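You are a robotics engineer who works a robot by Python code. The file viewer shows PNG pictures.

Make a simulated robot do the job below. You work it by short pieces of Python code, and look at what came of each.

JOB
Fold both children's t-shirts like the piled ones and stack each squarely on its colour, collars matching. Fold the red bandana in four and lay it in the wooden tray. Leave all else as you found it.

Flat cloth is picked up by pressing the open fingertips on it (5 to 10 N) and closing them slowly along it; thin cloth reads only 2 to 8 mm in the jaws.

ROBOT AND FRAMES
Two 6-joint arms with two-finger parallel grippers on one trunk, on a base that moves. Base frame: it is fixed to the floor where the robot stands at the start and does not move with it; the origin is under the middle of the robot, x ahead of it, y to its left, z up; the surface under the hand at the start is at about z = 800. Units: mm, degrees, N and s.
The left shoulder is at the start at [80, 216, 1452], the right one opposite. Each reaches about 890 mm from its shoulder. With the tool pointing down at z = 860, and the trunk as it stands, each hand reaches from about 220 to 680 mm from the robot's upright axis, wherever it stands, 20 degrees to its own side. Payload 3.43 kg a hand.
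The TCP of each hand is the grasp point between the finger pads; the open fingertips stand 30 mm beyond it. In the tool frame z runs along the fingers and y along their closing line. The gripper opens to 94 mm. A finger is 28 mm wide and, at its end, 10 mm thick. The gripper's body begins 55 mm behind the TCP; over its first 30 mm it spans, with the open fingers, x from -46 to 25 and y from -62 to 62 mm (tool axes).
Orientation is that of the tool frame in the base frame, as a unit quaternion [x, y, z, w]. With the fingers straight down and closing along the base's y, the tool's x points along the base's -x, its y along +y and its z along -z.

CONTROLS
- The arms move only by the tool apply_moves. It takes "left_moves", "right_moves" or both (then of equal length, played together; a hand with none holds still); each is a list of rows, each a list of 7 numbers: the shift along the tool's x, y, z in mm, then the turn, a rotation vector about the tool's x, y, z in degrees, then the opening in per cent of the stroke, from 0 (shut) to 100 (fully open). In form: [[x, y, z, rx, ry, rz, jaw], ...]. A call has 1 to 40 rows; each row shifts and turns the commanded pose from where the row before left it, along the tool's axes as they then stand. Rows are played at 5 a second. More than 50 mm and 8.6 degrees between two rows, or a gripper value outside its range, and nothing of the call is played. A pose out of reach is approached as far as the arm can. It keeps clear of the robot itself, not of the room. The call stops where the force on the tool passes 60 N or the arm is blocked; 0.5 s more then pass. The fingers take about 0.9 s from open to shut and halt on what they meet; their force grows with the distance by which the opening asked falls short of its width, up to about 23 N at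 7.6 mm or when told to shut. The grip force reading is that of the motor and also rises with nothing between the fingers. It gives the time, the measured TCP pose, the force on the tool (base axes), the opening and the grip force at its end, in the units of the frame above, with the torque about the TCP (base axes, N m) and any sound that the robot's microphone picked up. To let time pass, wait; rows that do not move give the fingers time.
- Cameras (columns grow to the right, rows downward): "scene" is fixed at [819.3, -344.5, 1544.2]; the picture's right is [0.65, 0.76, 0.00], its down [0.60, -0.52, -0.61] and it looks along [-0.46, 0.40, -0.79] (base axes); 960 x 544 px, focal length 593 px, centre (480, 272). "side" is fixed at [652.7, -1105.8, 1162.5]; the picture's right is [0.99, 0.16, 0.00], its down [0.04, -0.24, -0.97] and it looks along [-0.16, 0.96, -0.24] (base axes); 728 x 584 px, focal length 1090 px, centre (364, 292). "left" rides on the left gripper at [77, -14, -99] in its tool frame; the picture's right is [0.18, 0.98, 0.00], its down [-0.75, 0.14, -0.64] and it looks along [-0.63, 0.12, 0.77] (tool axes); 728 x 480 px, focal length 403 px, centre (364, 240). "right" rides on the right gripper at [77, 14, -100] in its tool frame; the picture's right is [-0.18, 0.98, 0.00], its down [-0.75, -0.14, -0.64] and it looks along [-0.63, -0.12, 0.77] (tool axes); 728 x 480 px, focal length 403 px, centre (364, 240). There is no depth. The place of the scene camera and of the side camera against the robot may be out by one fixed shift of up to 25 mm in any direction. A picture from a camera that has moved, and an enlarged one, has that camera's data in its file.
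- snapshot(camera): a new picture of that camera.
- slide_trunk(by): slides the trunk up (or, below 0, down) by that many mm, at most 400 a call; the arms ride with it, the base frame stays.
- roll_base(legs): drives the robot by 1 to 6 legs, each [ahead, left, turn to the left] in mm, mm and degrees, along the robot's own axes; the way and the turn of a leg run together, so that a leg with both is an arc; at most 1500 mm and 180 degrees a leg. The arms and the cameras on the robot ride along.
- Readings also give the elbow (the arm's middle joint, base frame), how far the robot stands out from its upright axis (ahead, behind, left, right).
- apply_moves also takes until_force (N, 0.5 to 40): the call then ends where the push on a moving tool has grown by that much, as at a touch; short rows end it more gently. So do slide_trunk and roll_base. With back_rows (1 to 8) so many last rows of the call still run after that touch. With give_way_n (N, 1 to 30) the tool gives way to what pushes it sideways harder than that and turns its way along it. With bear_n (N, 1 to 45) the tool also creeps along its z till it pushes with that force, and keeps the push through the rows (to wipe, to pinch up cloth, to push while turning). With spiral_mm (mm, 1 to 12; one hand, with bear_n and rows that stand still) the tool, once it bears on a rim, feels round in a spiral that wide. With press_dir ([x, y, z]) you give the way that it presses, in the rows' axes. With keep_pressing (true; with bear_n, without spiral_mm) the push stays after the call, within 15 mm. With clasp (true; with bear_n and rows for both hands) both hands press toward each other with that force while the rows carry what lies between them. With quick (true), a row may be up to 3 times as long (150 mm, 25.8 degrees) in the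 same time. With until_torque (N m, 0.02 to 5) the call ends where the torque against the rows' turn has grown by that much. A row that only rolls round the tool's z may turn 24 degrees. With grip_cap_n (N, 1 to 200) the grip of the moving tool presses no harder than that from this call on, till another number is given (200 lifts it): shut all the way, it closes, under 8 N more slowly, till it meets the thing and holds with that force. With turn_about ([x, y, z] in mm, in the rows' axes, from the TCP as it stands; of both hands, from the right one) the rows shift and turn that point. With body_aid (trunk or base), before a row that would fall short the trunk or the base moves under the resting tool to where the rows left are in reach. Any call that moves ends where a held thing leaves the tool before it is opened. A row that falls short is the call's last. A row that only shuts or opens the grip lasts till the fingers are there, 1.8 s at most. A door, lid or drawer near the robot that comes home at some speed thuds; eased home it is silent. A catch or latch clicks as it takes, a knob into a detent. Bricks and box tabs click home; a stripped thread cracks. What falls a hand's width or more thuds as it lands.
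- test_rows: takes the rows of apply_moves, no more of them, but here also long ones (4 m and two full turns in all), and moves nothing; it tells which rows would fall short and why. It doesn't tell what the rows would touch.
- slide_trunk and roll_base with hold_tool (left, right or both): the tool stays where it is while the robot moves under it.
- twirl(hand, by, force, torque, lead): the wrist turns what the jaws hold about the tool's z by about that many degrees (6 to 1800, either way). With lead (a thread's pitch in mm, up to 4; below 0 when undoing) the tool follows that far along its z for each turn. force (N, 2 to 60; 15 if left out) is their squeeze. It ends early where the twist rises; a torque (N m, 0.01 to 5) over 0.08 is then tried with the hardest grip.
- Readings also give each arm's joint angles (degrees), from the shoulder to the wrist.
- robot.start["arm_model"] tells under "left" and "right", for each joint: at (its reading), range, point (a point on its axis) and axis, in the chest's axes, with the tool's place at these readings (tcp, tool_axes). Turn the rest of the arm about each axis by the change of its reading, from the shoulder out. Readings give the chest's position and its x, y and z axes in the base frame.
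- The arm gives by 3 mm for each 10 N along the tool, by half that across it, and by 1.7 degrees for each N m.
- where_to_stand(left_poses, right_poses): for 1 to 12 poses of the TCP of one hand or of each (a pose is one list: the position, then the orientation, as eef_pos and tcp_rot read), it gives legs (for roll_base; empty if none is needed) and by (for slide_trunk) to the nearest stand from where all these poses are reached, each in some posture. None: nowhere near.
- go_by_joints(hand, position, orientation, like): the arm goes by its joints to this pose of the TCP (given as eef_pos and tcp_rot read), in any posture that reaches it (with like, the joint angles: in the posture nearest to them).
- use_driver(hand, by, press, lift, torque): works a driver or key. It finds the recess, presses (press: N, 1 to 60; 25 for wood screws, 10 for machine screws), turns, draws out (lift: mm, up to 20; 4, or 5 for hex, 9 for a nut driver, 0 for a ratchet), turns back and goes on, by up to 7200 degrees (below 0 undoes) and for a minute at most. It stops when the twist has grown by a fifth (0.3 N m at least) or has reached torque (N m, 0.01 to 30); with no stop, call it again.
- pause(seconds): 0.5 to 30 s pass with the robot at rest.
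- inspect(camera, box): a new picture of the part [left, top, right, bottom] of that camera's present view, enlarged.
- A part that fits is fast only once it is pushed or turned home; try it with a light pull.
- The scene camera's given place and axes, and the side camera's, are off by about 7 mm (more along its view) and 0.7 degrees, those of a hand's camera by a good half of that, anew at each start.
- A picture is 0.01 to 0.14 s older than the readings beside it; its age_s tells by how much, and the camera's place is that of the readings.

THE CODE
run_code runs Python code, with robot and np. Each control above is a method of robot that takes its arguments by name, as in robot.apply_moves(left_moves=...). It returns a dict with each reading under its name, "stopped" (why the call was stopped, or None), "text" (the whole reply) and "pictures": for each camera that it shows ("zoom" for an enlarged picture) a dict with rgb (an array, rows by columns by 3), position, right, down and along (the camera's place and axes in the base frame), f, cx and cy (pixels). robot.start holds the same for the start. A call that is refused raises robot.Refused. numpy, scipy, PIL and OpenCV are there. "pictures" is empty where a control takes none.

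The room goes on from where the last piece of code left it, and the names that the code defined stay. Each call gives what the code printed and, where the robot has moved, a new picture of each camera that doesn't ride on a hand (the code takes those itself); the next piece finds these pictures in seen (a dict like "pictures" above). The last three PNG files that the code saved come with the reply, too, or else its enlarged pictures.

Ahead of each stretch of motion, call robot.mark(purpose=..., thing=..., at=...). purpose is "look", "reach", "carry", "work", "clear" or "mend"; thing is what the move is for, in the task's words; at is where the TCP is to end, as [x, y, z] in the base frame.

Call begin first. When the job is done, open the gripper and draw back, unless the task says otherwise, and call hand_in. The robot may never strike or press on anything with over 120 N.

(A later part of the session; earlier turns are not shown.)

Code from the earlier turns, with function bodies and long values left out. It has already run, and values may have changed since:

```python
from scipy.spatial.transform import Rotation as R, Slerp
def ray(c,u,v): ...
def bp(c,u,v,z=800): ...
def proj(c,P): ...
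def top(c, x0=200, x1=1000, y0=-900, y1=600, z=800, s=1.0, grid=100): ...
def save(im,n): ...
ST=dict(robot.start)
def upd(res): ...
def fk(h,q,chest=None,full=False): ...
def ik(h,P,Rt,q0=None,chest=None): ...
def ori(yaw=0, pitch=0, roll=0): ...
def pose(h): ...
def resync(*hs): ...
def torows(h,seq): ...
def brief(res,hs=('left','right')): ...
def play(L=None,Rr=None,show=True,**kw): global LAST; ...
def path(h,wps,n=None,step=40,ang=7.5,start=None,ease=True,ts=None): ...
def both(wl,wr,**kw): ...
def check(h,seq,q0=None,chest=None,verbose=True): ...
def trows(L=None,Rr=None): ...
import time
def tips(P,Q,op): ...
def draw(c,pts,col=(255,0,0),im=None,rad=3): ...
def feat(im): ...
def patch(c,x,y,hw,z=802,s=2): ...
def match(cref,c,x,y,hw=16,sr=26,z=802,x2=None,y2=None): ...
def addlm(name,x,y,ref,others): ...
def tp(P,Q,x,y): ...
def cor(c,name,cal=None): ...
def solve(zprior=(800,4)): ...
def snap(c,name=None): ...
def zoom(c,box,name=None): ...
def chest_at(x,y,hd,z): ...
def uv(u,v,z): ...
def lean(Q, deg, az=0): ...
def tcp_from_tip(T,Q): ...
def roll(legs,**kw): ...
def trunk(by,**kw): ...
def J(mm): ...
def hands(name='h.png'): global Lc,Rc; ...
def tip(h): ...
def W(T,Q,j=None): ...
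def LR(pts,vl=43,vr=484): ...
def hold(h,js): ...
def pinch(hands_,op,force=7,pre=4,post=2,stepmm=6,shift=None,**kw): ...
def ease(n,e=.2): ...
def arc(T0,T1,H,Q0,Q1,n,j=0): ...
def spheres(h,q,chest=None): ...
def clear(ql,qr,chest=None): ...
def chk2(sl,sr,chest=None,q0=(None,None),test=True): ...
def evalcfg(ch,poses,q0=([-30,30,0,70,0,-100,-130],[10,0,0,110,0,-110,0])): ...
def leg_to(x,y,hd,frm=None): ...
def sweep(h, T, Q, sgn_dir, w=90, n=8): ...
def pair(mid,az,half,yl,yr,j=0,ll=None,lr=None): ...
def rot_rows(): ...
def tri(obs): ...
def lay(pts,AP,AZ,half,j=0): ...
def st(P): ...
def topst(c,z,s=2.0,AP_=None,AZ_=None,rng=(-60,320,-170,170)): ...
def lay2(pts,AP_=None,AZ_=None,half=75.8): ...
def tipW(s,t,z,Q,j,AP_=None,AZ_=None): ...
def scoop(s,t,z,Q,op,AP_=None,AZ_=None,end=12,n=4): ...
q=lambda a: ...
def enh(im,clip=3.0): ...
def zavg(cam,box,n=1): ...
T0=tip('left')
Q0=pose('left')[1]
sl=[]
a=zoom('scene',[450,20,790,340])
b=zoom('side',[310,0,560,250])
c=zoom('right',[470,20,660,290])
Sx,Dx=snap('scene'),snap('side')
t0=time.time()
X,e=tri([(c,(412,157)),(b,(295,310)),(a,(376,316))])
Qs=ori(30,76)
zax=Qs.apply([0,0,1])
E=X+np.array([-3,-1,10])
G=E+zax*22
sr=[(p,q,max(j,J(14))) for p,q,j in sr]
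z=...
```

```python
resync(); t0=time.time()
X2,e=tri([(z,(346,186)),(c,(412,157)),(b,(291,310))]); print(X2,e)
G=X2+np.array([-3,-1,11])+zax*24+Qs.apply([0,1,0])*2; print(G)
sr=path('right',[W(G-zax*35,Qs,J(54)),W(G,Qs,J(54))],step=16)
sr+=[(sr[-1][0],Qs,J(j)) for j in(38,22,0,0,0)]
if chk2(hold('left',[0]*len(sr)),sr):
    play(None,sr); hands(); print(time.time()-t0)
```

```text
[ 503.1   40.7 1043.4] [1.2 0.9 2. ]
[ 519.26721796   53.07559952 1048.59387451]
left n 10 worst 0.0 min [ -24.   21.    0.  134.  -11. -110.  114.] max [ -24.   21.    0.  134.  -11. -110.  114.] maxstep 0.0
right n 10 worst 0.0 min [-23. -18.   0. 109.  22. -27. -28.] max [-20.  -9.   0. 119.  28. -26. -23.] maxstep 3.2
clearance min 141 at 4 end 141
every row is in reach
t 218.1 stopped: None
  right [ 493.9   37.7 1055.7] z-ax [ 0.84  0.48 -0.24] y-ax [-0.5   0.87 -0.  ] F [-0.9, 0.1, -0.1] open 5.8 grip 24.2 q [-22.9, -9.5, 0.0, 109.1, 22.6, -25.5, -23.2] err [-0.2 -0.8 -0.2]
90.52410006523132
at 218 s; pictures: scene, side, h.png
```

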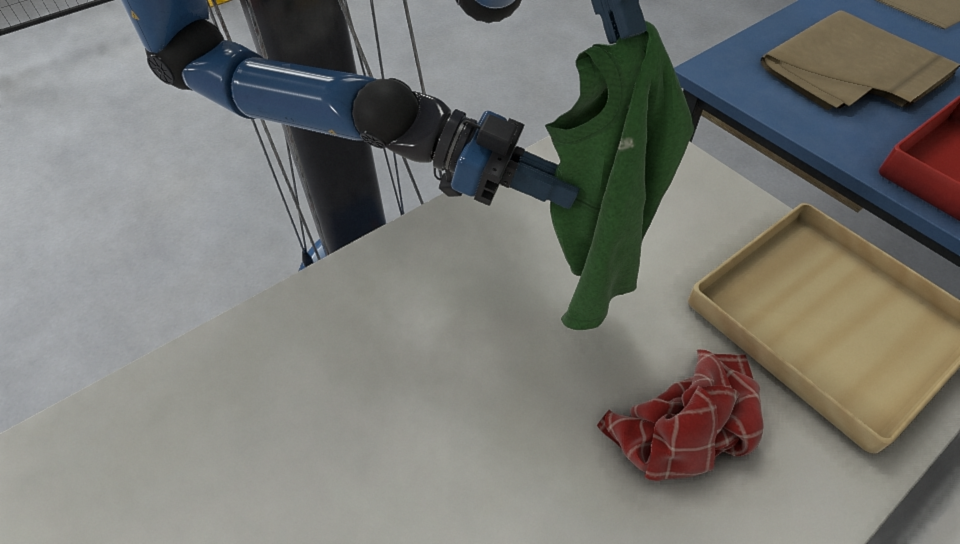

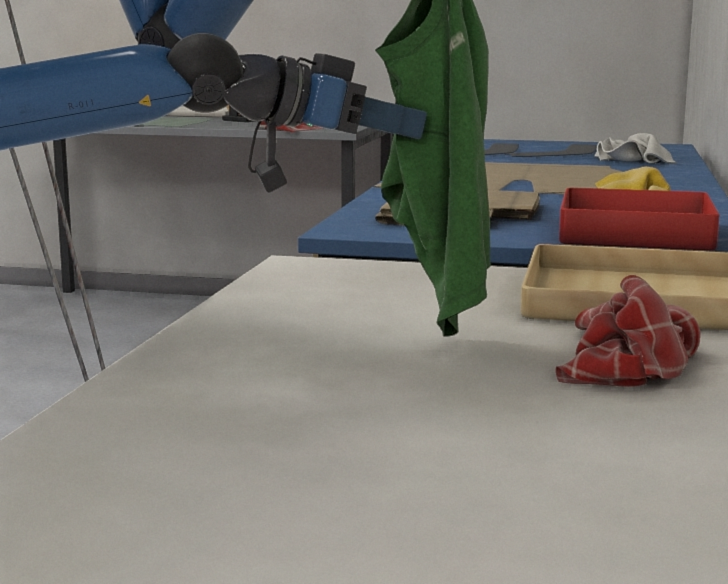

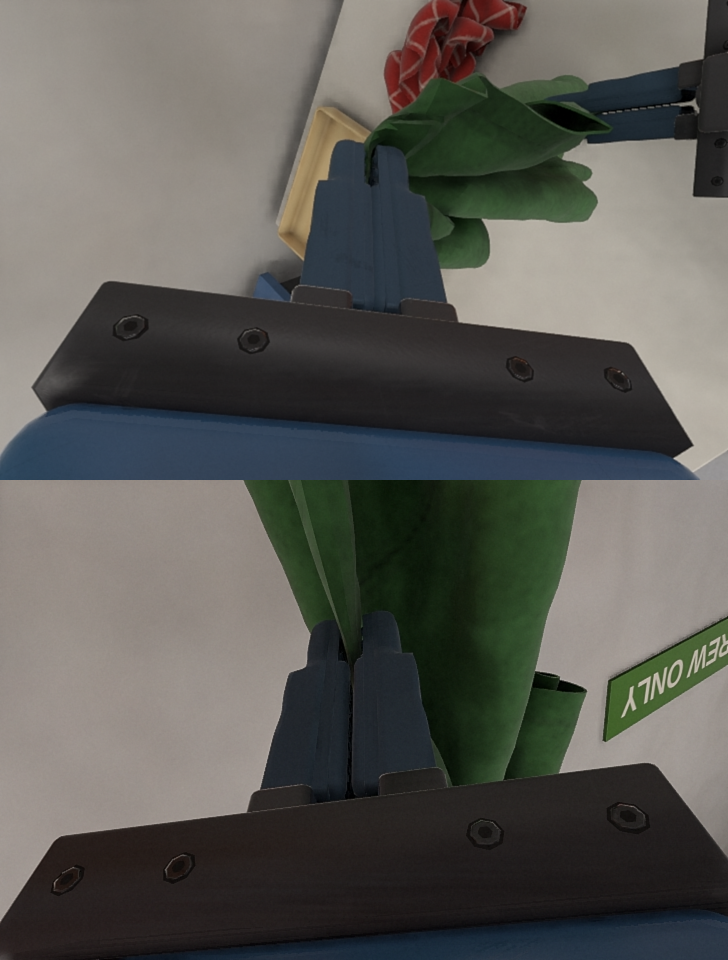

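```python
resync(); t0=time.time()
TL,TR=tip('left'),tip('right'); print(TL,TR,np.linalg.norm(TL-TR))
QL0,QR0=pose('left')[1],pose('right')[1]
QL1=lean(ori(87),46,-3); QR1=lean(ori(87),48,-3)
sL=Slerp([0,1],R.concatenate([QL0,QL1])); sR=Slerp([0,1],R.concatenate([QR0,QR1]))
print(np.degrees((QR0.inv()*QR1).magnitude()))
v0=(TR-TL)/np.linalg.norm(TR-TL); v1=np.array([-.05,-1,-.03]); v1/=np.linalg.norm(v1); om=np.arccos(v0@v1)
sl,sr=[],[]
for u in ease(18):
    u=min(u,1); v=(np.sin((1-u)*om)*v0+np.sin(u*om)*v1)/np.sin(om)
    T=TL+np.array([15,45,5])*u
    sl.append(W(T,sL(u),0)); sr.append(W(T+v*(186-2*u),sR(u),0))
if chk2(sl,sr):
    robot.mark(purpose="work",thing="green t-shirt: spread by the shoulders",at=[float(x) for x in sr[-1][0]])
    play(sl,sr); hands(); print(time.time()-t0)
```

```text
[ 525.22221633   81.55048731 1232.98934974] [ 519.13912163   52.23843499 1048.51524897] 186.88738401533948
82.32227792163597
left n 18 worst 0.0 min [ -24.   21.    0.  134.  -15. -111.   99.] max [ -20.   22.    0.  134.  -11. -110.  114.] maxstep 1.0
right n 18 worst 0.0 min [ -23.  -10.    0.  110.  -18. -107.  -79.] max [-14.  20.   0. 134.  22. -26. -24.] maxstep 6.2
clearance min 36 at 17 end 36
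every row is in reach
t 226.6 stopped: None
  left [ 518.1  127.  1259.1] z-ax [ 0.72 -0.03 -0.69] y-ax [-0.69  0.03 -0.72] F [1.0, -0.9, -1.7] open 3.2 grip 23.2 q [-20.8, 21.6, 0.0, 133.7, -16.0, -110.5, 99.1] err [-0.6 -0.7  0.3]
  right [ 509.2  -54.9 1253. ] z-ax [ 0.74 -0.04 -0.67] y-ax [-0.67  0.03 -0.74] F [-0.8, 1.6, -0.5] open 5.8 grip 23.0 q [-23.1, 19.9, 0.0, 133.3, -17.9, -106.8, -79.2] err [0.4 1.1 0.4]
143.19358277320862
at 227 s; pictures: scene, side, h.png
```

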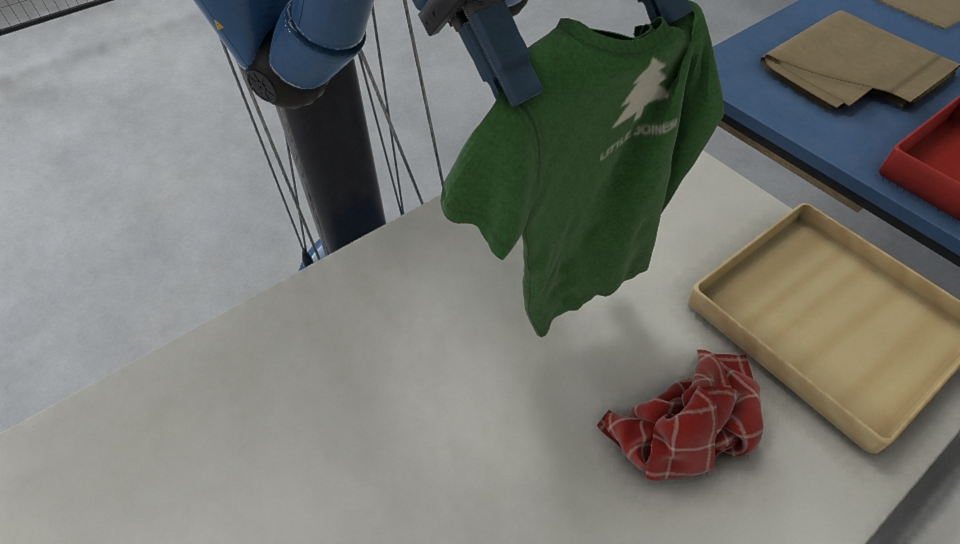

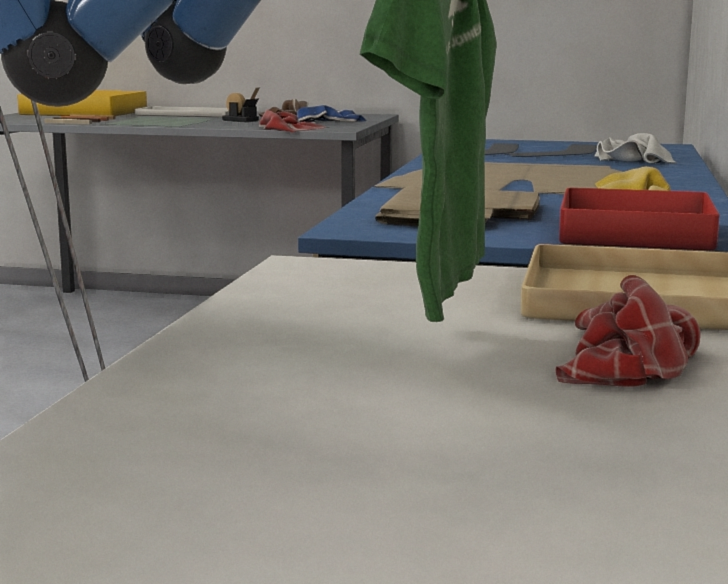

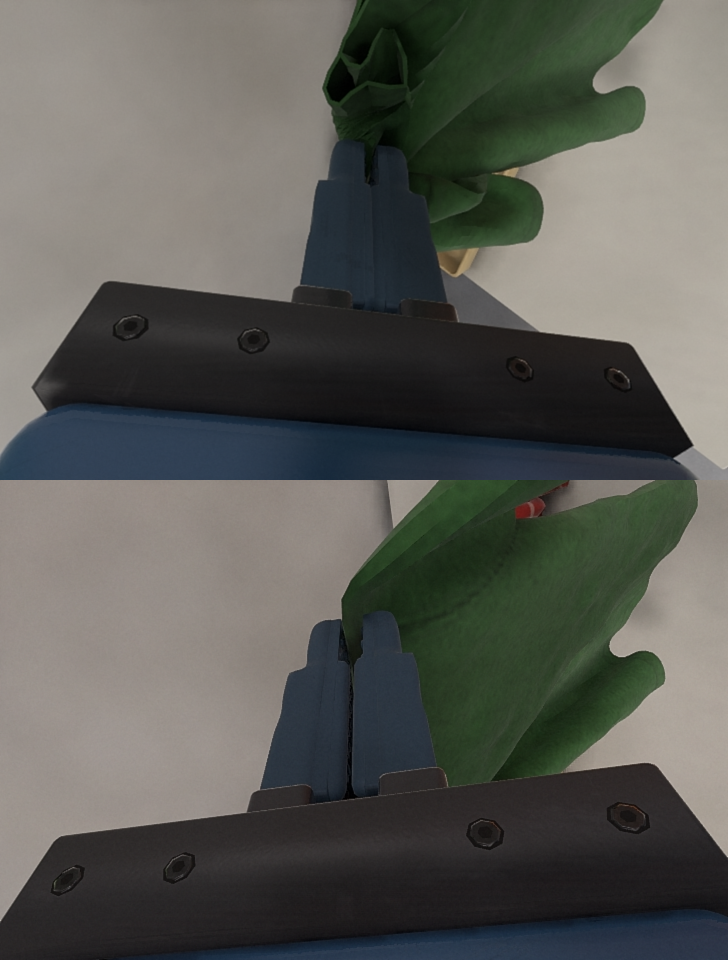

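```python
resync(); t0=time.time()
TL,TR=tip('left'),tip('right')
QL0,QR0=pose('left')[1],pose('right')[1]
QL1=ori(-50,76)*R.from_euler('z',180,degrees=True); QR1=lean(ori(87),53,-3)
sL=Slerp([0,1],R.concatenate([QL0,QL1])); sR=Slerp([0,1],R.concatenate([QR0,QR1]))
print(np.degrees((QL0.inv()*QL1).magnitude()))
v0=(TL-TR)/np.linalg.norm(TR-TL); v1=np.array([-.02,.2,-1]); v1/=np.linalg.norm(v1); om=np.arccos(v0@v1)
sl,sr=[],[]
for u in ease(17):
    u=min(u,1); v=(np.sin((1-u)*om)*v0+np.sin(u*om)*v1)/np.sin(om)
    T=TR+np.array([5,30,55])*u
    sr.append(W(T,sR(u),0)); sl.append(W(T+v*(182-2*u),sL(u),0))
zl=QL1.apply([0,0,1]); p=sl[-1][0]
sl+=[(p,QL1,J(40))]*2+[(p-zl*d+[0,0,-e],QL1,J(50)) for d,e in[(10,0),(30,3),(55,12),(78,28),(90,45)]]
sr+=[sr[-1]]*7
if chk2(sl,sr):
    robot.mark(purpose="reach",thing="green t-shirt: other shoulder tip",at=[float(x) for x in sl[-1][0]])
    play(sl,sr); upd(robot.pause(seconds=1.0)); hands(); print(time.time()-t0)
```

```text
80.63582184401021
left n 24 worst 0.0 min [ -20.  -13.    0.  113.  -15. -110.  100.] max [ -1.  21.   0. 134.  59. -50. 134.] maxstep 5.8
right n 24 worst 0.0 min [ -28.   20.    0.  133.  -24. -109.  -80.] max [ -23.   26.    0.  133.  -18. -107.  -79.] maxstep 0.5
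clearance min 34 at 0 end 178
every row is in reach
t 236.3 stopped: None
  left [ 457.5   99.2 1095.6] z-ax [ 0.62 -0.75 -0.24] y-ax [-0.77 -0.64 -0.  ] F [3.3, -1.2, -0.7] open 49.9 grip 0.1 q [-0.5, -13.5, 0.0, 119.9, 59.6, -55.5, 121.4] err [-0.6  0.8  0.1]
  right [ 512.8  -25.1 1305.5] z-ax [ 0.8  -0.04 -0.6 ] y-ax [-0.6   0.03 -0.8 ] F [0.5, -1.3, 0.3] open 5.8 grip 23.3 q [-28.5, 26.3, 0.0, 133.4, -24.0, -108.5, -79.9] err [ 0.3 -0.3 -0.5]
117.7439820766449
at 237 s; pictures: scene, side, h.png
```

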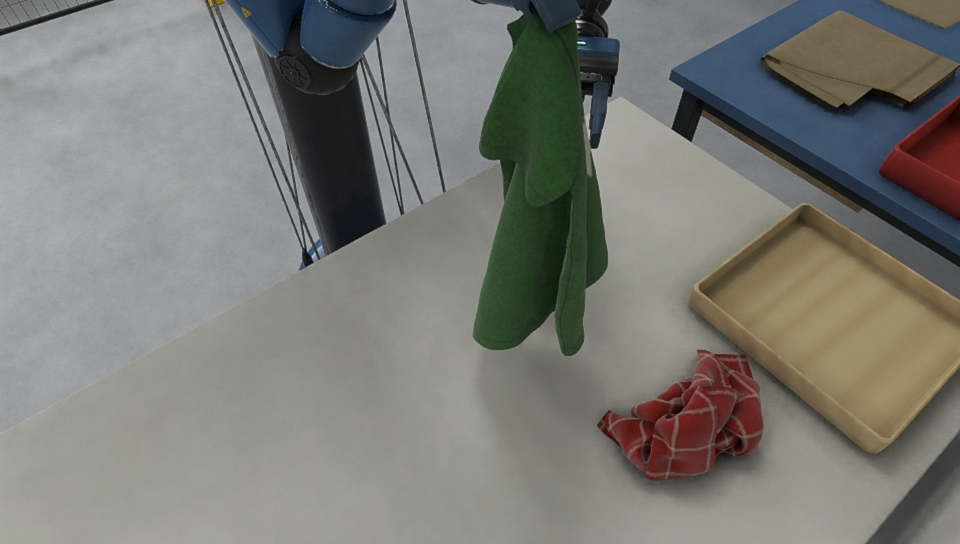

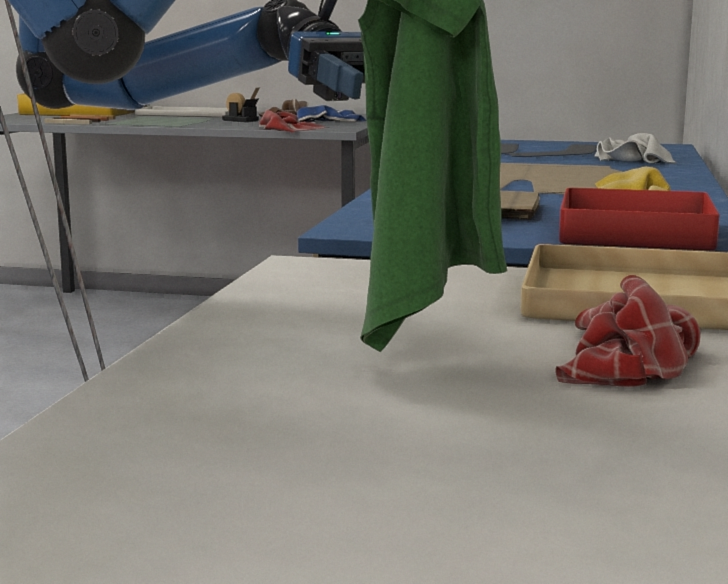

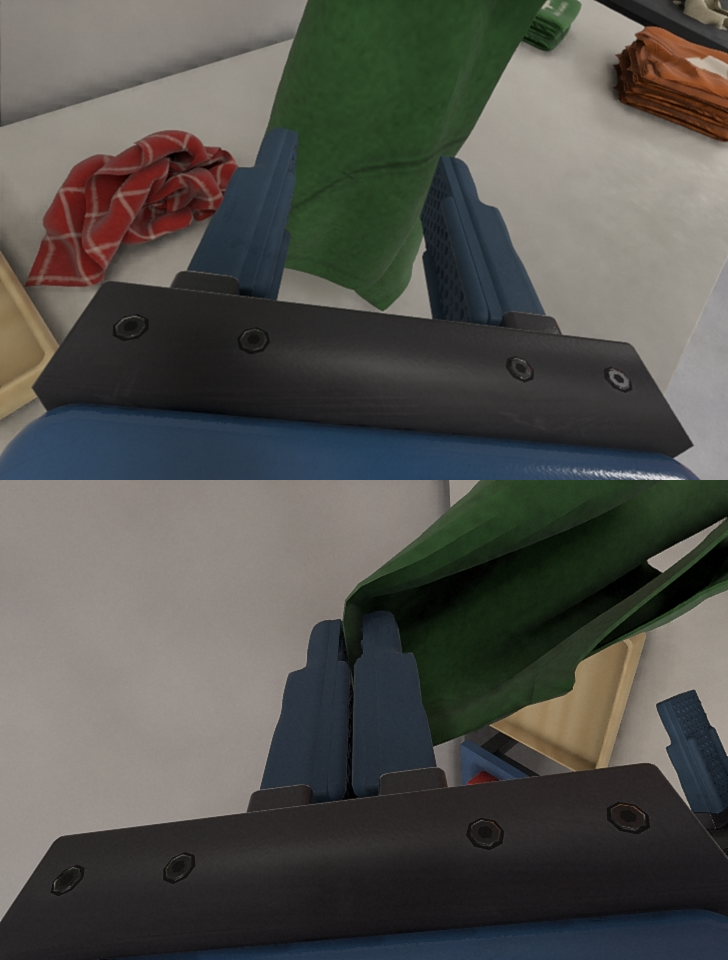

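```python
a=zoom('left',[240,0,600,320]); b=zoom('side',[300,0,560,370]); c=zoom('scene',[420,0,680,370])
save(enh(a['rgb'],2),'z0.png');save(enh(b['rgb'],2),'z1.png');save(enh(c['rgb'],2),'z2.png')
Sx,Dx=snap('scene'),snap('side'); print(Lc['position'])
```

```text
[ 417.07966948  164.60699666 1193.47365889]
at 242 s; pictures: z0.png, z1.png, z2.png
```

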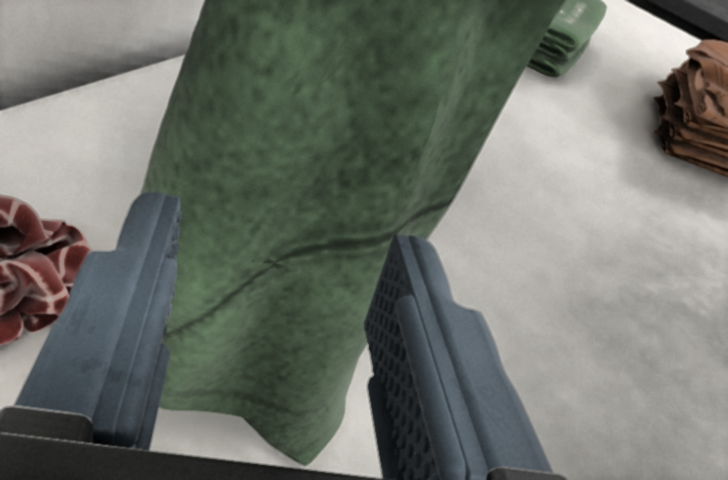

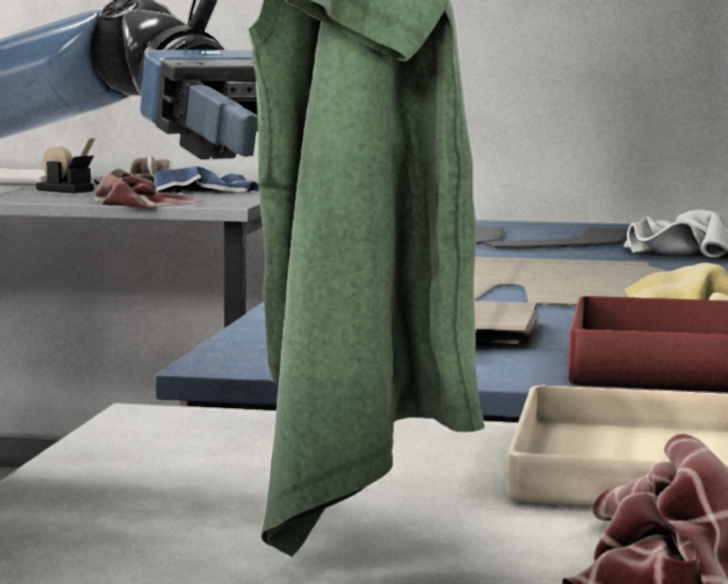

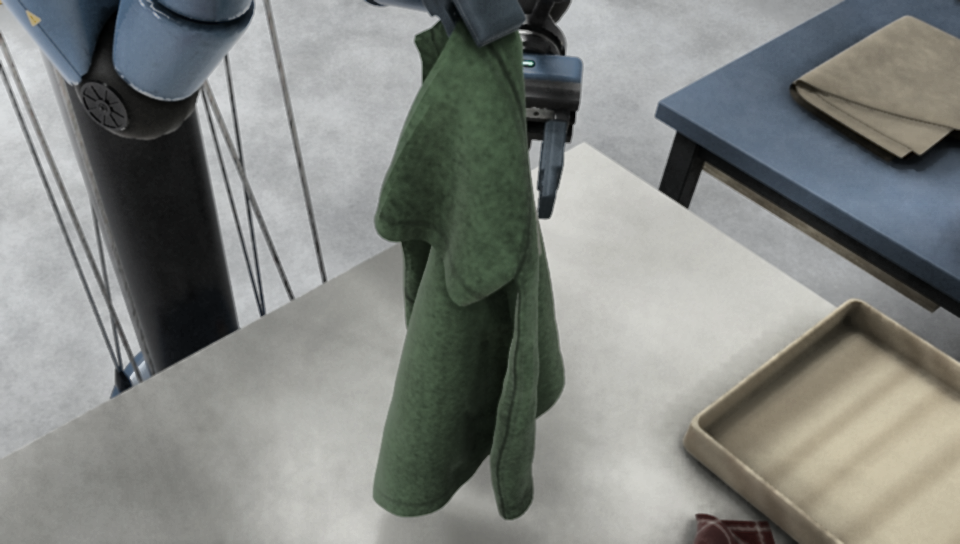

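```python
X,e=tri([(a,(457,197)),(b,(266,190)),(c,(408,302))]); print(X,e, tri([(a,(457,197)),(b,(266,190))]))
for p in[(400,235),(280,260),(170,335)]:
    print([bp(a,*p,z).round() for z in(X[2],X[2]-10)])
print('neck', bp(b,250,30,1150), 'sleeve tip',tri([(a,(305,465)),(b,(275,382))]))
print(tip('left'),tip('right'))
```

```text
[ 476.4  -30.6 1058.4] [4.8 1.3 5. ] (array([ 474.4,  -32. , 1059.4]), array([2.4, 2.4]))
[array([ 474.,    3., 1058.]), array([ 478.,   -9., 1048.])]
[array([ 492.,   46., 1058.]), array([ 498.,   37., 1048.])]
[array([ 492.,   92., 1058.]), array([ 497.,   87., 1048.])]
neck [  727.02511517 -1565.51405339  1150.        ] sleeve tip (array([468.3,  25.7, 925.6]), array([6.2, 6.2]))
[ 476.25348484   76.75152197 1088.54789457] [ 536.68805899  -26.39040968 1287.53036258]
at 242 s; pictures: none, as the robot has not moved
```

```python
resync(); t0=time.time()
T0=tip('right'); Q0=pose('right')[1]; sr=[]
for u in ease(16,.15):
    u=min(u,1); sr.append(W(T0+np.array([15,0,0])*u,Q0*R.from_euler('z',95*u,degrees=True),0))
print(sr[-1][1].apply([1,0,0]))
QA=ori(-20,76)*R.from_euler('z',180,degrees=True)
sl=path('left',[W([440,100,1082],ori(-35,76)*R.from_euler('z',180,degrees=True),J(50)),W([435,75,1080],QA,J(50))],n=9)
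if chk2(sl,sr):
    play(sl,sr); upd(robot.pause(seconds=1.0)); hands(); print(time.time()-t0)
```

```text
[-0.59116092  0.11912493 -0.79770797]
left n 9 worst 29.4 min [-21. -28.   0. 121.   8. -54. 122.] max [ -1. -15.   0. 129.  59. -24. 172.] maxstep 16.5
right n 16 worst 0.0 min [ -28.   26.    0.  131.  -24. -108.  -78.] max [ -27.   27.    0.  133.  -23. -107.   16.] maxstep 7.0
clearance min 126 at 15 end 126
Traceback (most recent call last):
  File "code81", line 9, in <module>
    if chk2(sl,sr):
       ~~~~^^^^^^^
  File "code31", line 20, in chk2
    if test and chest is None: ok=('every row' in trows(sl,sr)['text']) and ok
                                                  ~~~~~^^^^^^^
  File "code5", line 76, in trows
    t=robot.test_rows(**a); print(t['text']); return t
Refused: give rows for one hand, or as many for the one as for the other
at 242 s; pictures: none, as the robot has not moved
```

```python
resync(); t0=time.time()
T0=tip('right'); Q0=pose('right')[1]; sr=[]; sl=[]
TL=tip('left'); QL0=pose('left')[1]; QA=ori(-25,76); sL=Slerp([0,1],R.concatenate([QL0,QA*R.from_euler('z',180,degrees=True)]))
for u in ease(25,.1):
    u=min(u,1); sr.append(W(T0+np.array([15,0,0])*u,Q0*R.from_euler('z',95*u,degrees=True),0))
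    w=min(1,u*1.8); sl.append(W(TL+(np.array([440,85,1075])-TL)*w,sL(u)*R.from_euler('z',180*u,degrees=True),J(50)))
if chk2(sl,sr):
    play(sl,sr); upd(robot.pause(seconds=1.0)); hands(); print(time.time()-t0)
```

```text
left n 25 worst 0.0 min [-24. -27.   0. 120.  -4. -55.   4.] max [ -1. -14.   0. 127.  59. -24. 120.] maxstep 7.3
right n 25 worst 0.0 min [ -29.   26.    0.  131.  -24. -108.  -79.] max [ -27.   27.    0.  133.  -23. -107.   16.] maxstep 4.2
clearance min 109 at 13 end 124
every row is in reach
t 251.8 stopped: None
  left [ 413.9   97.6 1082. ] z-ax [ 0.88 -0.41 -0.24] y-ax [ 0.42  0.91 -0.01] F [2.9, -1.2, -1.0] open 49.9 grip 0.0 q [-24.0, -26.6, 0.0, 126.9, -4.1, -24.3, 4.5] err [ 0.3  0.3 -0.3]
  right [ 527.7  -25.4 1305.5] z-ax [ 0.8  -0.04 -0.6 ] y-ax [0.1  0.99 0.07] F [-1.8, 5.0, -2.1] open 6.1 grip 23.4 q [-27.3, 27.5, 0.0, 130.8, -22.7, -107.2, 15.1] err [ 0.  -0.3  0. ]
134.94511032104492
at 253 s; pictures: scene, side, h.png
```

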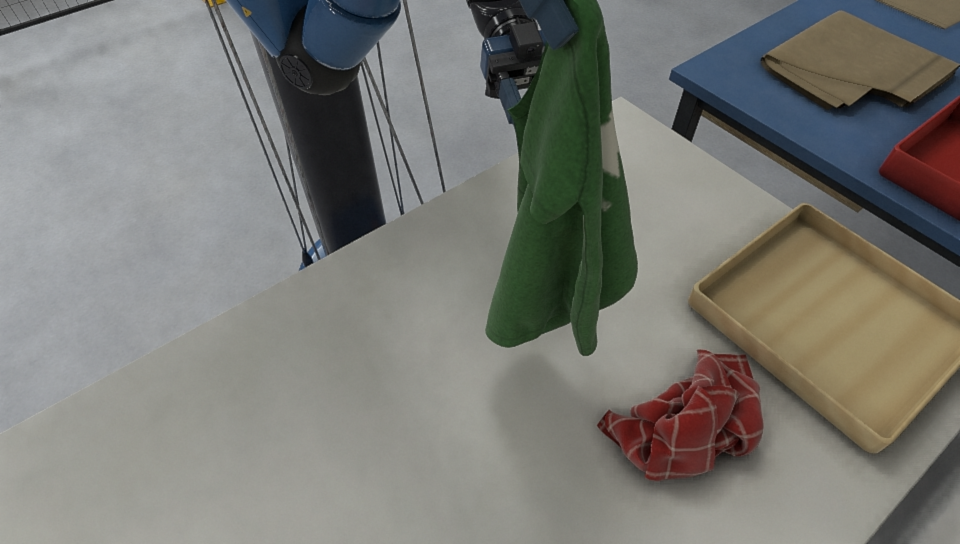

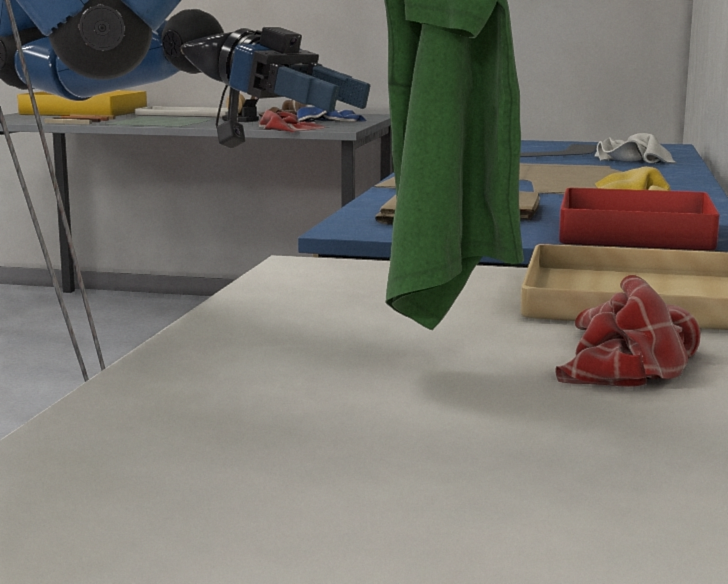

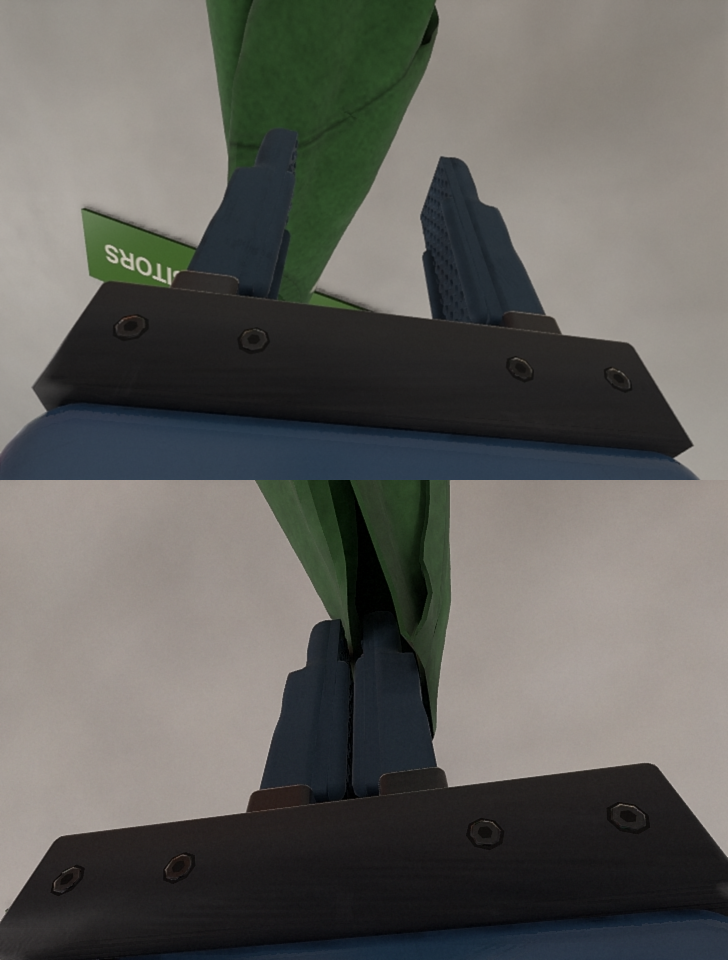

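```python
resync(); t0=time.time()
T0=tip('right'); Q0=pose('right')[1]; sr=[]; sl=[]
TL=tip('left'); QL0=pose('left')[1]; QA=ori(-40,76); sL=Slerp([0,1],R.concatenate([QL0,QA]))
for u in ease(10,.2):
    u=min(u,1); sr.append(W(T0+np.array([-15,0,0])*u,Q0*R.from_euler('z',55*u,degrees=True),0))
    sl.append(W(TL+(np.array([455,125,1075])-TL)*u,sL(u),J(50)))
if chk2(sl,sr):
    play(sl,sr); upd(robot.pause(seconds=1.0)); hands(); print(time.time()-t0)
```

```text
left n 10 worst 0.0 min [-23. -27.   0. 124.  -1. -48. -60.] max [  4. -22.   0. 127.  59. -24.   1.] maxstep 12.7
right n 10 worst 0.0 min [ -28.   26.    0.  131.  -24. -109.   17.] max [ -27.   27.    0.  133.  -23. -107.   70.] maxstep 6.8
clearance min 126 at 0 end 197
every row is in reach
t 259.2 stopped: None
  left [ 432.6  143.9 1082.8] z-ax [ 0.74 -0.62 -0.24] y-ax [0.64 0.77 0.  ] F [1.4, -2.4, -1.9] open 49.9 grip 0.1 q [4.0, -22.0, 0.0, 124.2, 58.7, -48.6, -59.4] err [-0.1  0.2  0.5]
  right [ 512.5  -25.2 1306.1] z-ax [ 0.8  -0.04 -0.6 ] y-ax [0.55 0.47 0.69] F [-0.5, 1.0, -1.1] open 5.8 grip 23.3 q [-28.5, 26.5, 0.0, 133.3, -24.2, -108.9, 70.1] err [-0.2  0.2  0.5]
93.40342402458191
at 260 s; pictures: scene, side, h.png
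```

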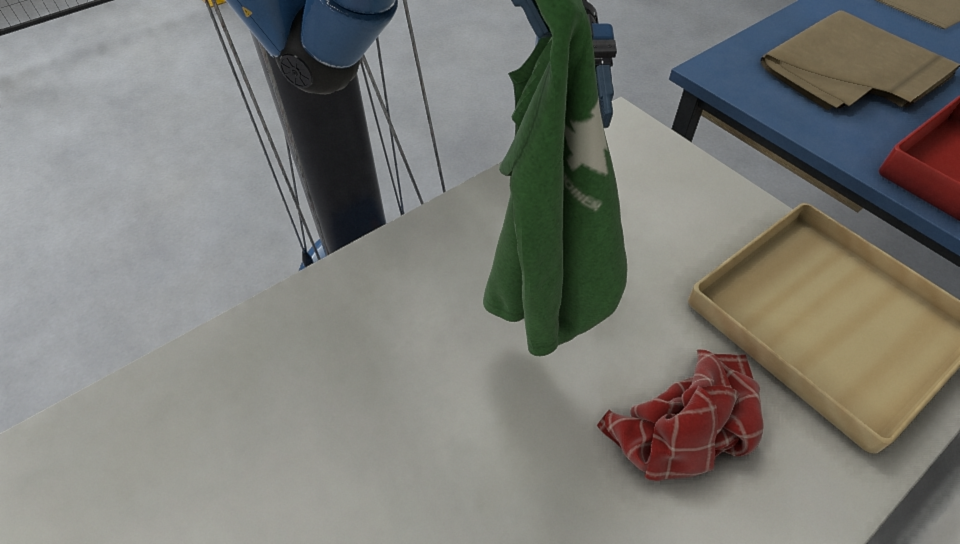

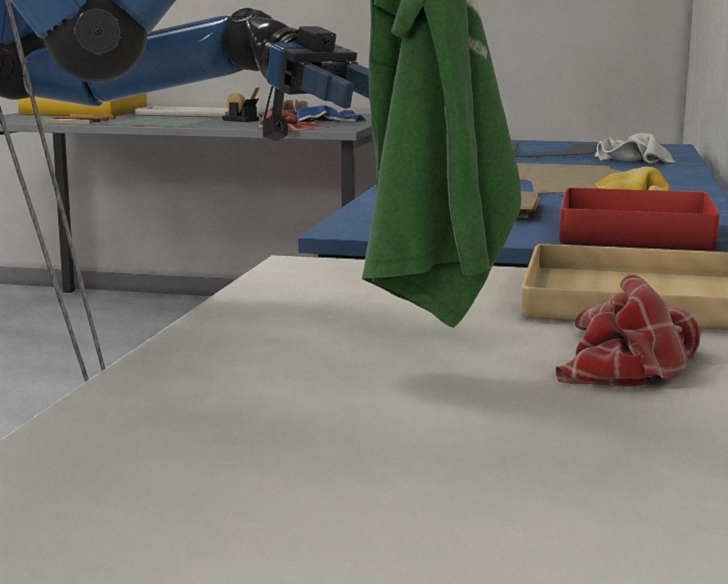

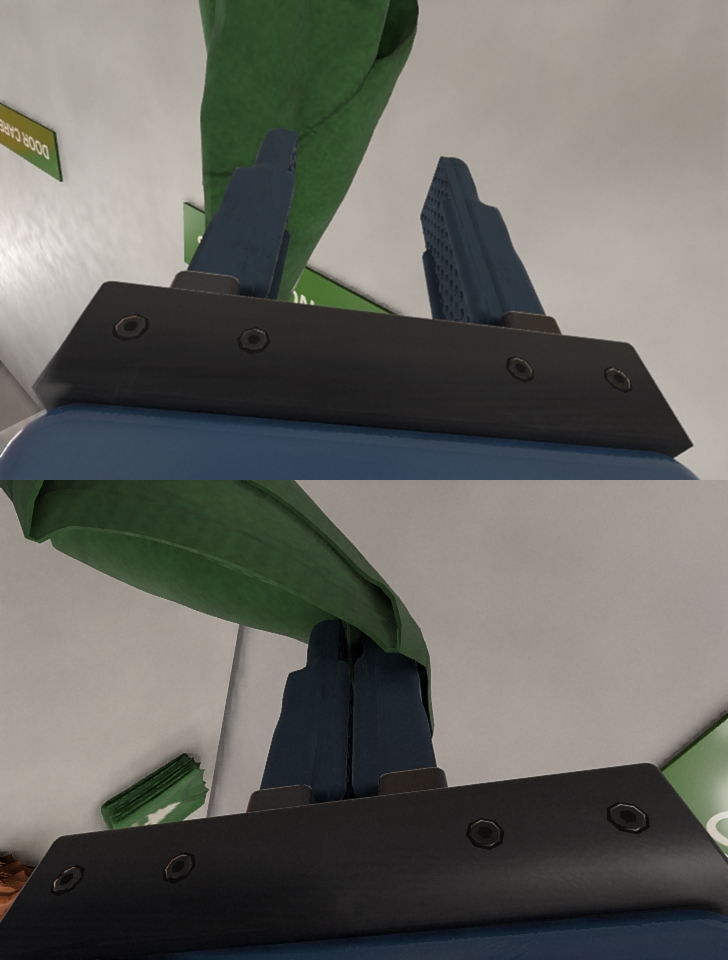

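```python
resync()
Q0=pose('right')[1]; T0=tip('right')
for yaw in(-45,-60,-75):
  for ln in(0,10,18):
    for T in([540,-110,1290],[560,-200,1290],[500,-200,1290]):
        Q=R.from_euler('z',yaw,degrees=True)*lean(Q0,ln,-3)
        q,e=ik('right',tcp_from_tip(T,Q),Q)
        az=-135+yaw+180; rel=R.from_euler('z',yaw,degrees=True).apply([-55,0,0])
        Ql_=ori(az,70); G=np.array(T)+rel+[0,0,-225]+Ql_.apply([0,0,22])
        ql_,el=ik('left',tcp_from_tip(G,Ql_),Ql_,[-30,0,0,110,0,-30,0]); ql2,el2=ik('left',tcp_from_tip(G-Ql_.apply([0,0,70]),Ql_),Ql_,ql_)
        print(yaw,ln,T,round(e),q.round().astype(int),'| L',round(el),ql_.round().astype(int),'clr',round(clear(ql_,q)),round(clear(ql2,q)))
```

```text
-45 0 [540, -110, 1290] 2 [ -30   34    0  117  -59 -115   91] | L 0 [-52   9   0  94 -59 -63  63] clr -52 -89
-45 0 [560, -200, 1290] 0 [ -18   33    0  120  -50 -112   86] | L 0 [-56  24   0  73 -64 -64  71] clr -66 -71
-45 0 [500, -200, 1290] 5 [ -20   27    0  132  -54 -115   82] | L 0 [-63  19   0  81 -65 -71  72] clr -83 -57
-45 10 [540, -110, 1290] 0 [ -33   29    0  117  -66 -106   94] | L 0 [-52   9   0  94 -59 -63  63] clr -41 -90
-45 10 [560, -200, 1290] 0 [ -20   27    0  121  -56 -101   89] | L 0 [-56  24   0  73 -64 -64  71] clr -53 -84
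-45 10 [500, -200, 1290] 0 [ -23   21    0  133  -60 -106   85] | L 0 [-63  19   0  81 -65 -71  72] clr -70 -75
-45 18 [540, -110, 1290] 0 [-35  25   0 117 -71 -99  98] | L 0 [-52   9   0  94 -59 -63  63] clr -26 -73
-45 18 [560, -200, 1290] 0 [-22  23   0 121 -61 -93  93] | L 0 [-56  24   0  73 -64 -64  71] clr -37 -73
-45 18 [500, -200, 1290] 0 [-25  16   0 132 -64 -97  90] | L 0 [-63  19   0  81 -65 -71  72] clr -51 -65
-60 0 [540, -110, 1290] 20 [ -31   36    0  108  -68 -115  102] | L 0 [-45   4   0 101 -43 -47  45] clr -26 -53
-60 0 [560, -200, 1290] 2 [ -20   37    0  110  -61 -115   96] | L 0 [-50  17   0  84 -51 -48  54] clr -38 -86
-60 0 [500, -200, 1290] 16 [ -23   29    0  123  -66 -115   92] | L 0 [-57  11   0  91 -54 -55  57] clr -67 -83
-60 10 [540, -110, 1290] 0 [ -34   35    0  105  -75 -113  104] | L 0 [-45   4   0 101 -43 -47  45] clr -23 -59
-60 10 [560, -200, 1290] 0 [ -22   33    0  110  -68 -107   99] | L 0 [-50  17   0  84 -51 -48  54] clr -34 -90
-60 10 [500, -200, 1290] 0 [ -25   27    0  122  -72 -111   94] | L 0 [-57  11   0  91 -54 -55  57] clr -60 -90
-60 18 [540, -110, 1290] 0 [ -35   32    0  104  -80 -108  106] | L 0 [-45   4   0 101 -43 -47  45] clr -15 -54
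-60 18 [560, -200, 1290] 0 [ -24   29    0  109  -73 -101  102] | L 0 [-50  17   0  84 -51 -48  54] clr -26 -75
-60 18 [500, -200, 1290] 0 [ -27   23    0  121  -77 -104   97] | L 0 [-57  11   0  91 -54 -55  57] clr -45 -85
-75 0 [540, -110, 1290] 44 [ -31   38    0   99  -74 -115  113] | L 0 [-35   2   0 103 -12 -36  13] clr 22 16
-75 0 [560, -200, 1290] 22 [ -20   39    0  101  -69 -115  108] | L 0 [-43  14   0  88 -26 -35  27] clr -2 -27
-75 0 [500, -200, 1290] 35 [ -23   31    0  114  -74 -115  102] | L 0 [-49   7   0  97 -32 -40  34] clr -32 -37
-75 10 [540, -110, 1290] 23 [ -33   38    0   95  -81 -115  113] | L 0 [-35   2   0 103 -12 -36  13] clr 20 11
-75 10 [560, -200, 1290] 0 [ -22   39    0   97  -76 -114  109] | L 0 [-43  14   0  88 -26 -35  27] clr -2 -32
-75 10 [500, -200, 1290] 9 [ -25   31    0  111  -81 -115  102] | L 0 [-49   7   0  97 -32 -40  34] clr -32 -43
-75 18 [540, -110, 1290] 6 [ -34   38    0   91  -87 -115  115] | L 0 [-35   2   0 103 -12 -36  13] clr 13 8
-75 18 [560, -200, 1290] 0 [ -24   36    0   96  -81 -109  111] | L 0 [-43  14   0  88 -26 -35  27] clr 2 -31
-75 18 [500, -200, 1290] 0 [ -27   29    0  109  -86 -112  105] | L 0 [-49   7   0  97 -32 -40  34] clr -29 -41
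at 260 s; pictures: none, as the robot has not moved
```

```python
resync(); t0=time.time()
x,y,hd=ST['robot x, y, heading']
roll([leg_to(x-160,y,hd)],hold_tool='right'); print(tip('left'),tip('right'))
Q0=pose('right')[1]; T0=tip('right')
sr=path('right',[W(T0+[5,0,-5],lean(Q0,-37,-3),0)],ang=4)
sl=path('left',[W([370,150,1065],ori(-40,76),J(50))],n=len(sr))
if chk2(sl,sr):
    play(sl,sr); upd(robot.pause(seconds=1.5)); hands(); print(time.time()-t0)
```

```text
None [-188.1, 54.3, -2.9] [-185.6, 56.0, 1451.9]
[ 295.53545134  125.9329563  1075.4426525 ] [ 536.48549678  -26.84861884 1287.89850087]
left n 10 worst 0.0 min [  4. -22.   0. 112.  59. -53. -62.] max [  8. -10.   0. 124.  61. -49. -59.] maxstep 1.5
right n 10 worst 0.1 min [ -20.   42.    0.   65.  -16. -115.   72.] max [-16.  65.   0. 101.  -5. -93.  74.] maxstep 5.4
clearance min 190 at 0 end 282
every row is in reach
t 267.6 stopped: None
  left [ 348.2  168.5 1072.4] z-ax [ 0.74 -0.62 -0.24] y-ax [0.64 0.77 0.  ] F [1.3, -0.8, -2.0] open 49.9 grip 0.0 q [8.3, -9.8, 0.0, 112.5, 60.9, -52.5, -61.5] err [ 0.5 -0.2  0.1]
  right [ 533.8  -26.3 1312.1] z-ax [ 0.28 -0.02 -0.96] y-ax [0.86 0.45 0.24] F [-0.7, 0.4, -0.9] open 5.8 grip 24.2 q [-16.0, 64.6, 0.0, 66.1, -5.1, -115.0, 73.7] err [0.5 0.  0.3]
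86.73459148406982
at 269 s; pictures: scene, side, h.png
```

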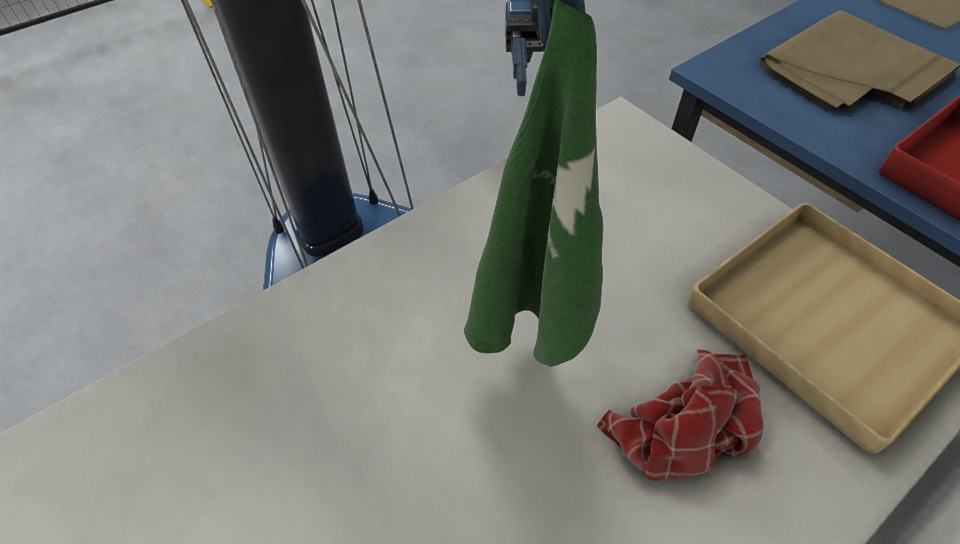

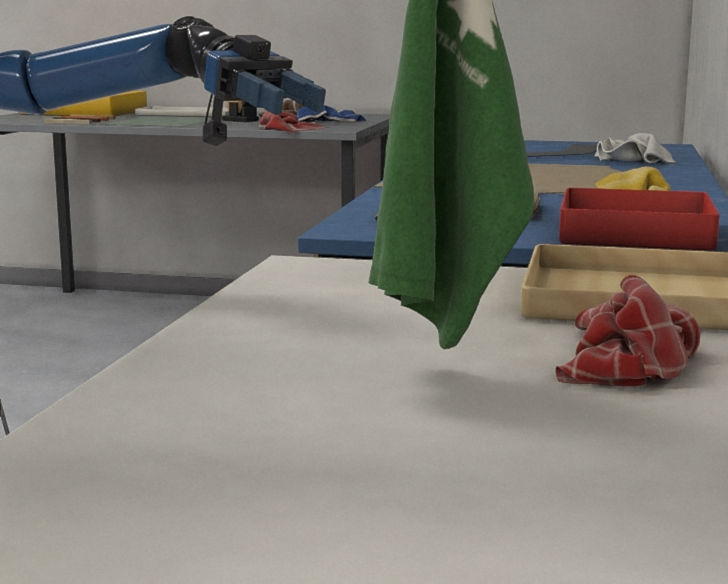

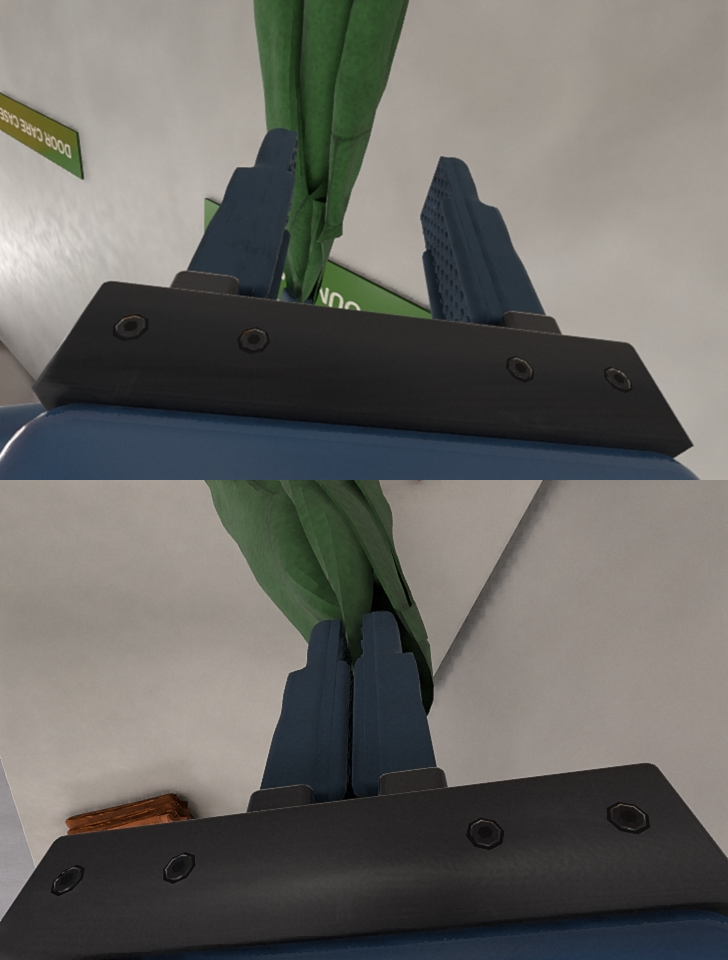

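```python
import time, inspect as _insp
print(pose('left'), pose('right'))
```

```text
(array([ 348.2,  168.4, 1072.4]), Rotation.from_matrix(array([[-1.86166283e-01,  6.42793939e-01,  7.43073393e-01],
                            [ 1.57354037e-01,  7.66038604e-01, -6.23237166e-01],
                            [-9.69835977e-01,  8.99851524e-04, -2.43756780e-01]]))) (array([ 533.2,  -26.3, 1311.1]), Rotation.from_matrix(array([[-0.43400242,  0.86009916,  0.26808831],
                            [ 0.89036855,  0.45488469, -0.01799347],
                            [-0.13742544,  0.23088819, -0.96322629]])))
at 269 s; pictures: none, as the robot has not moved
```

```python
hands()
Sc=snap('scene'); Sd=snap('side')
save(Sc['rgb'],'sc.png'); save(Sd['rgb'],'sd.png')
print(Lc['position'],Lc['along'])
print(ST.keys() if hasattr(ST,'keys') else type(ST))
```

```text
[ 252.02035168  230.53152264 1021.43922839] [ 0.76394858 -0.48402939  0.42677522]
dict_keys(['stopped', 'text', 'clock', 'left_eef_pos', 'left_tcp_rot', 'left_wrist_force', 'left_ft_torque', 'left_opening', 'left_gripper_force', 'left_joint angles', 'left_elbow', 'right_eef_pos', 'right_tcp_rot', 'right_wrist_force', 'right_ft_torque', 'right_opening', 'right_gripper_force', 'right_joint angles', 'right_elbow', 'trunk travel left (down, up)', 'robot x, y, heading', 'stands out', 'chest position', 'chest axes', 'pictures', 'arm_model', "right joints allow a turn about the tool's z of", "left joints allow a turn about the tool's z of", 'left_mean force', 'right_mean force', 'stopped in row 9 (right hand)'])
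at 274 s; pictures: h.png, sc.png, sd.png
```

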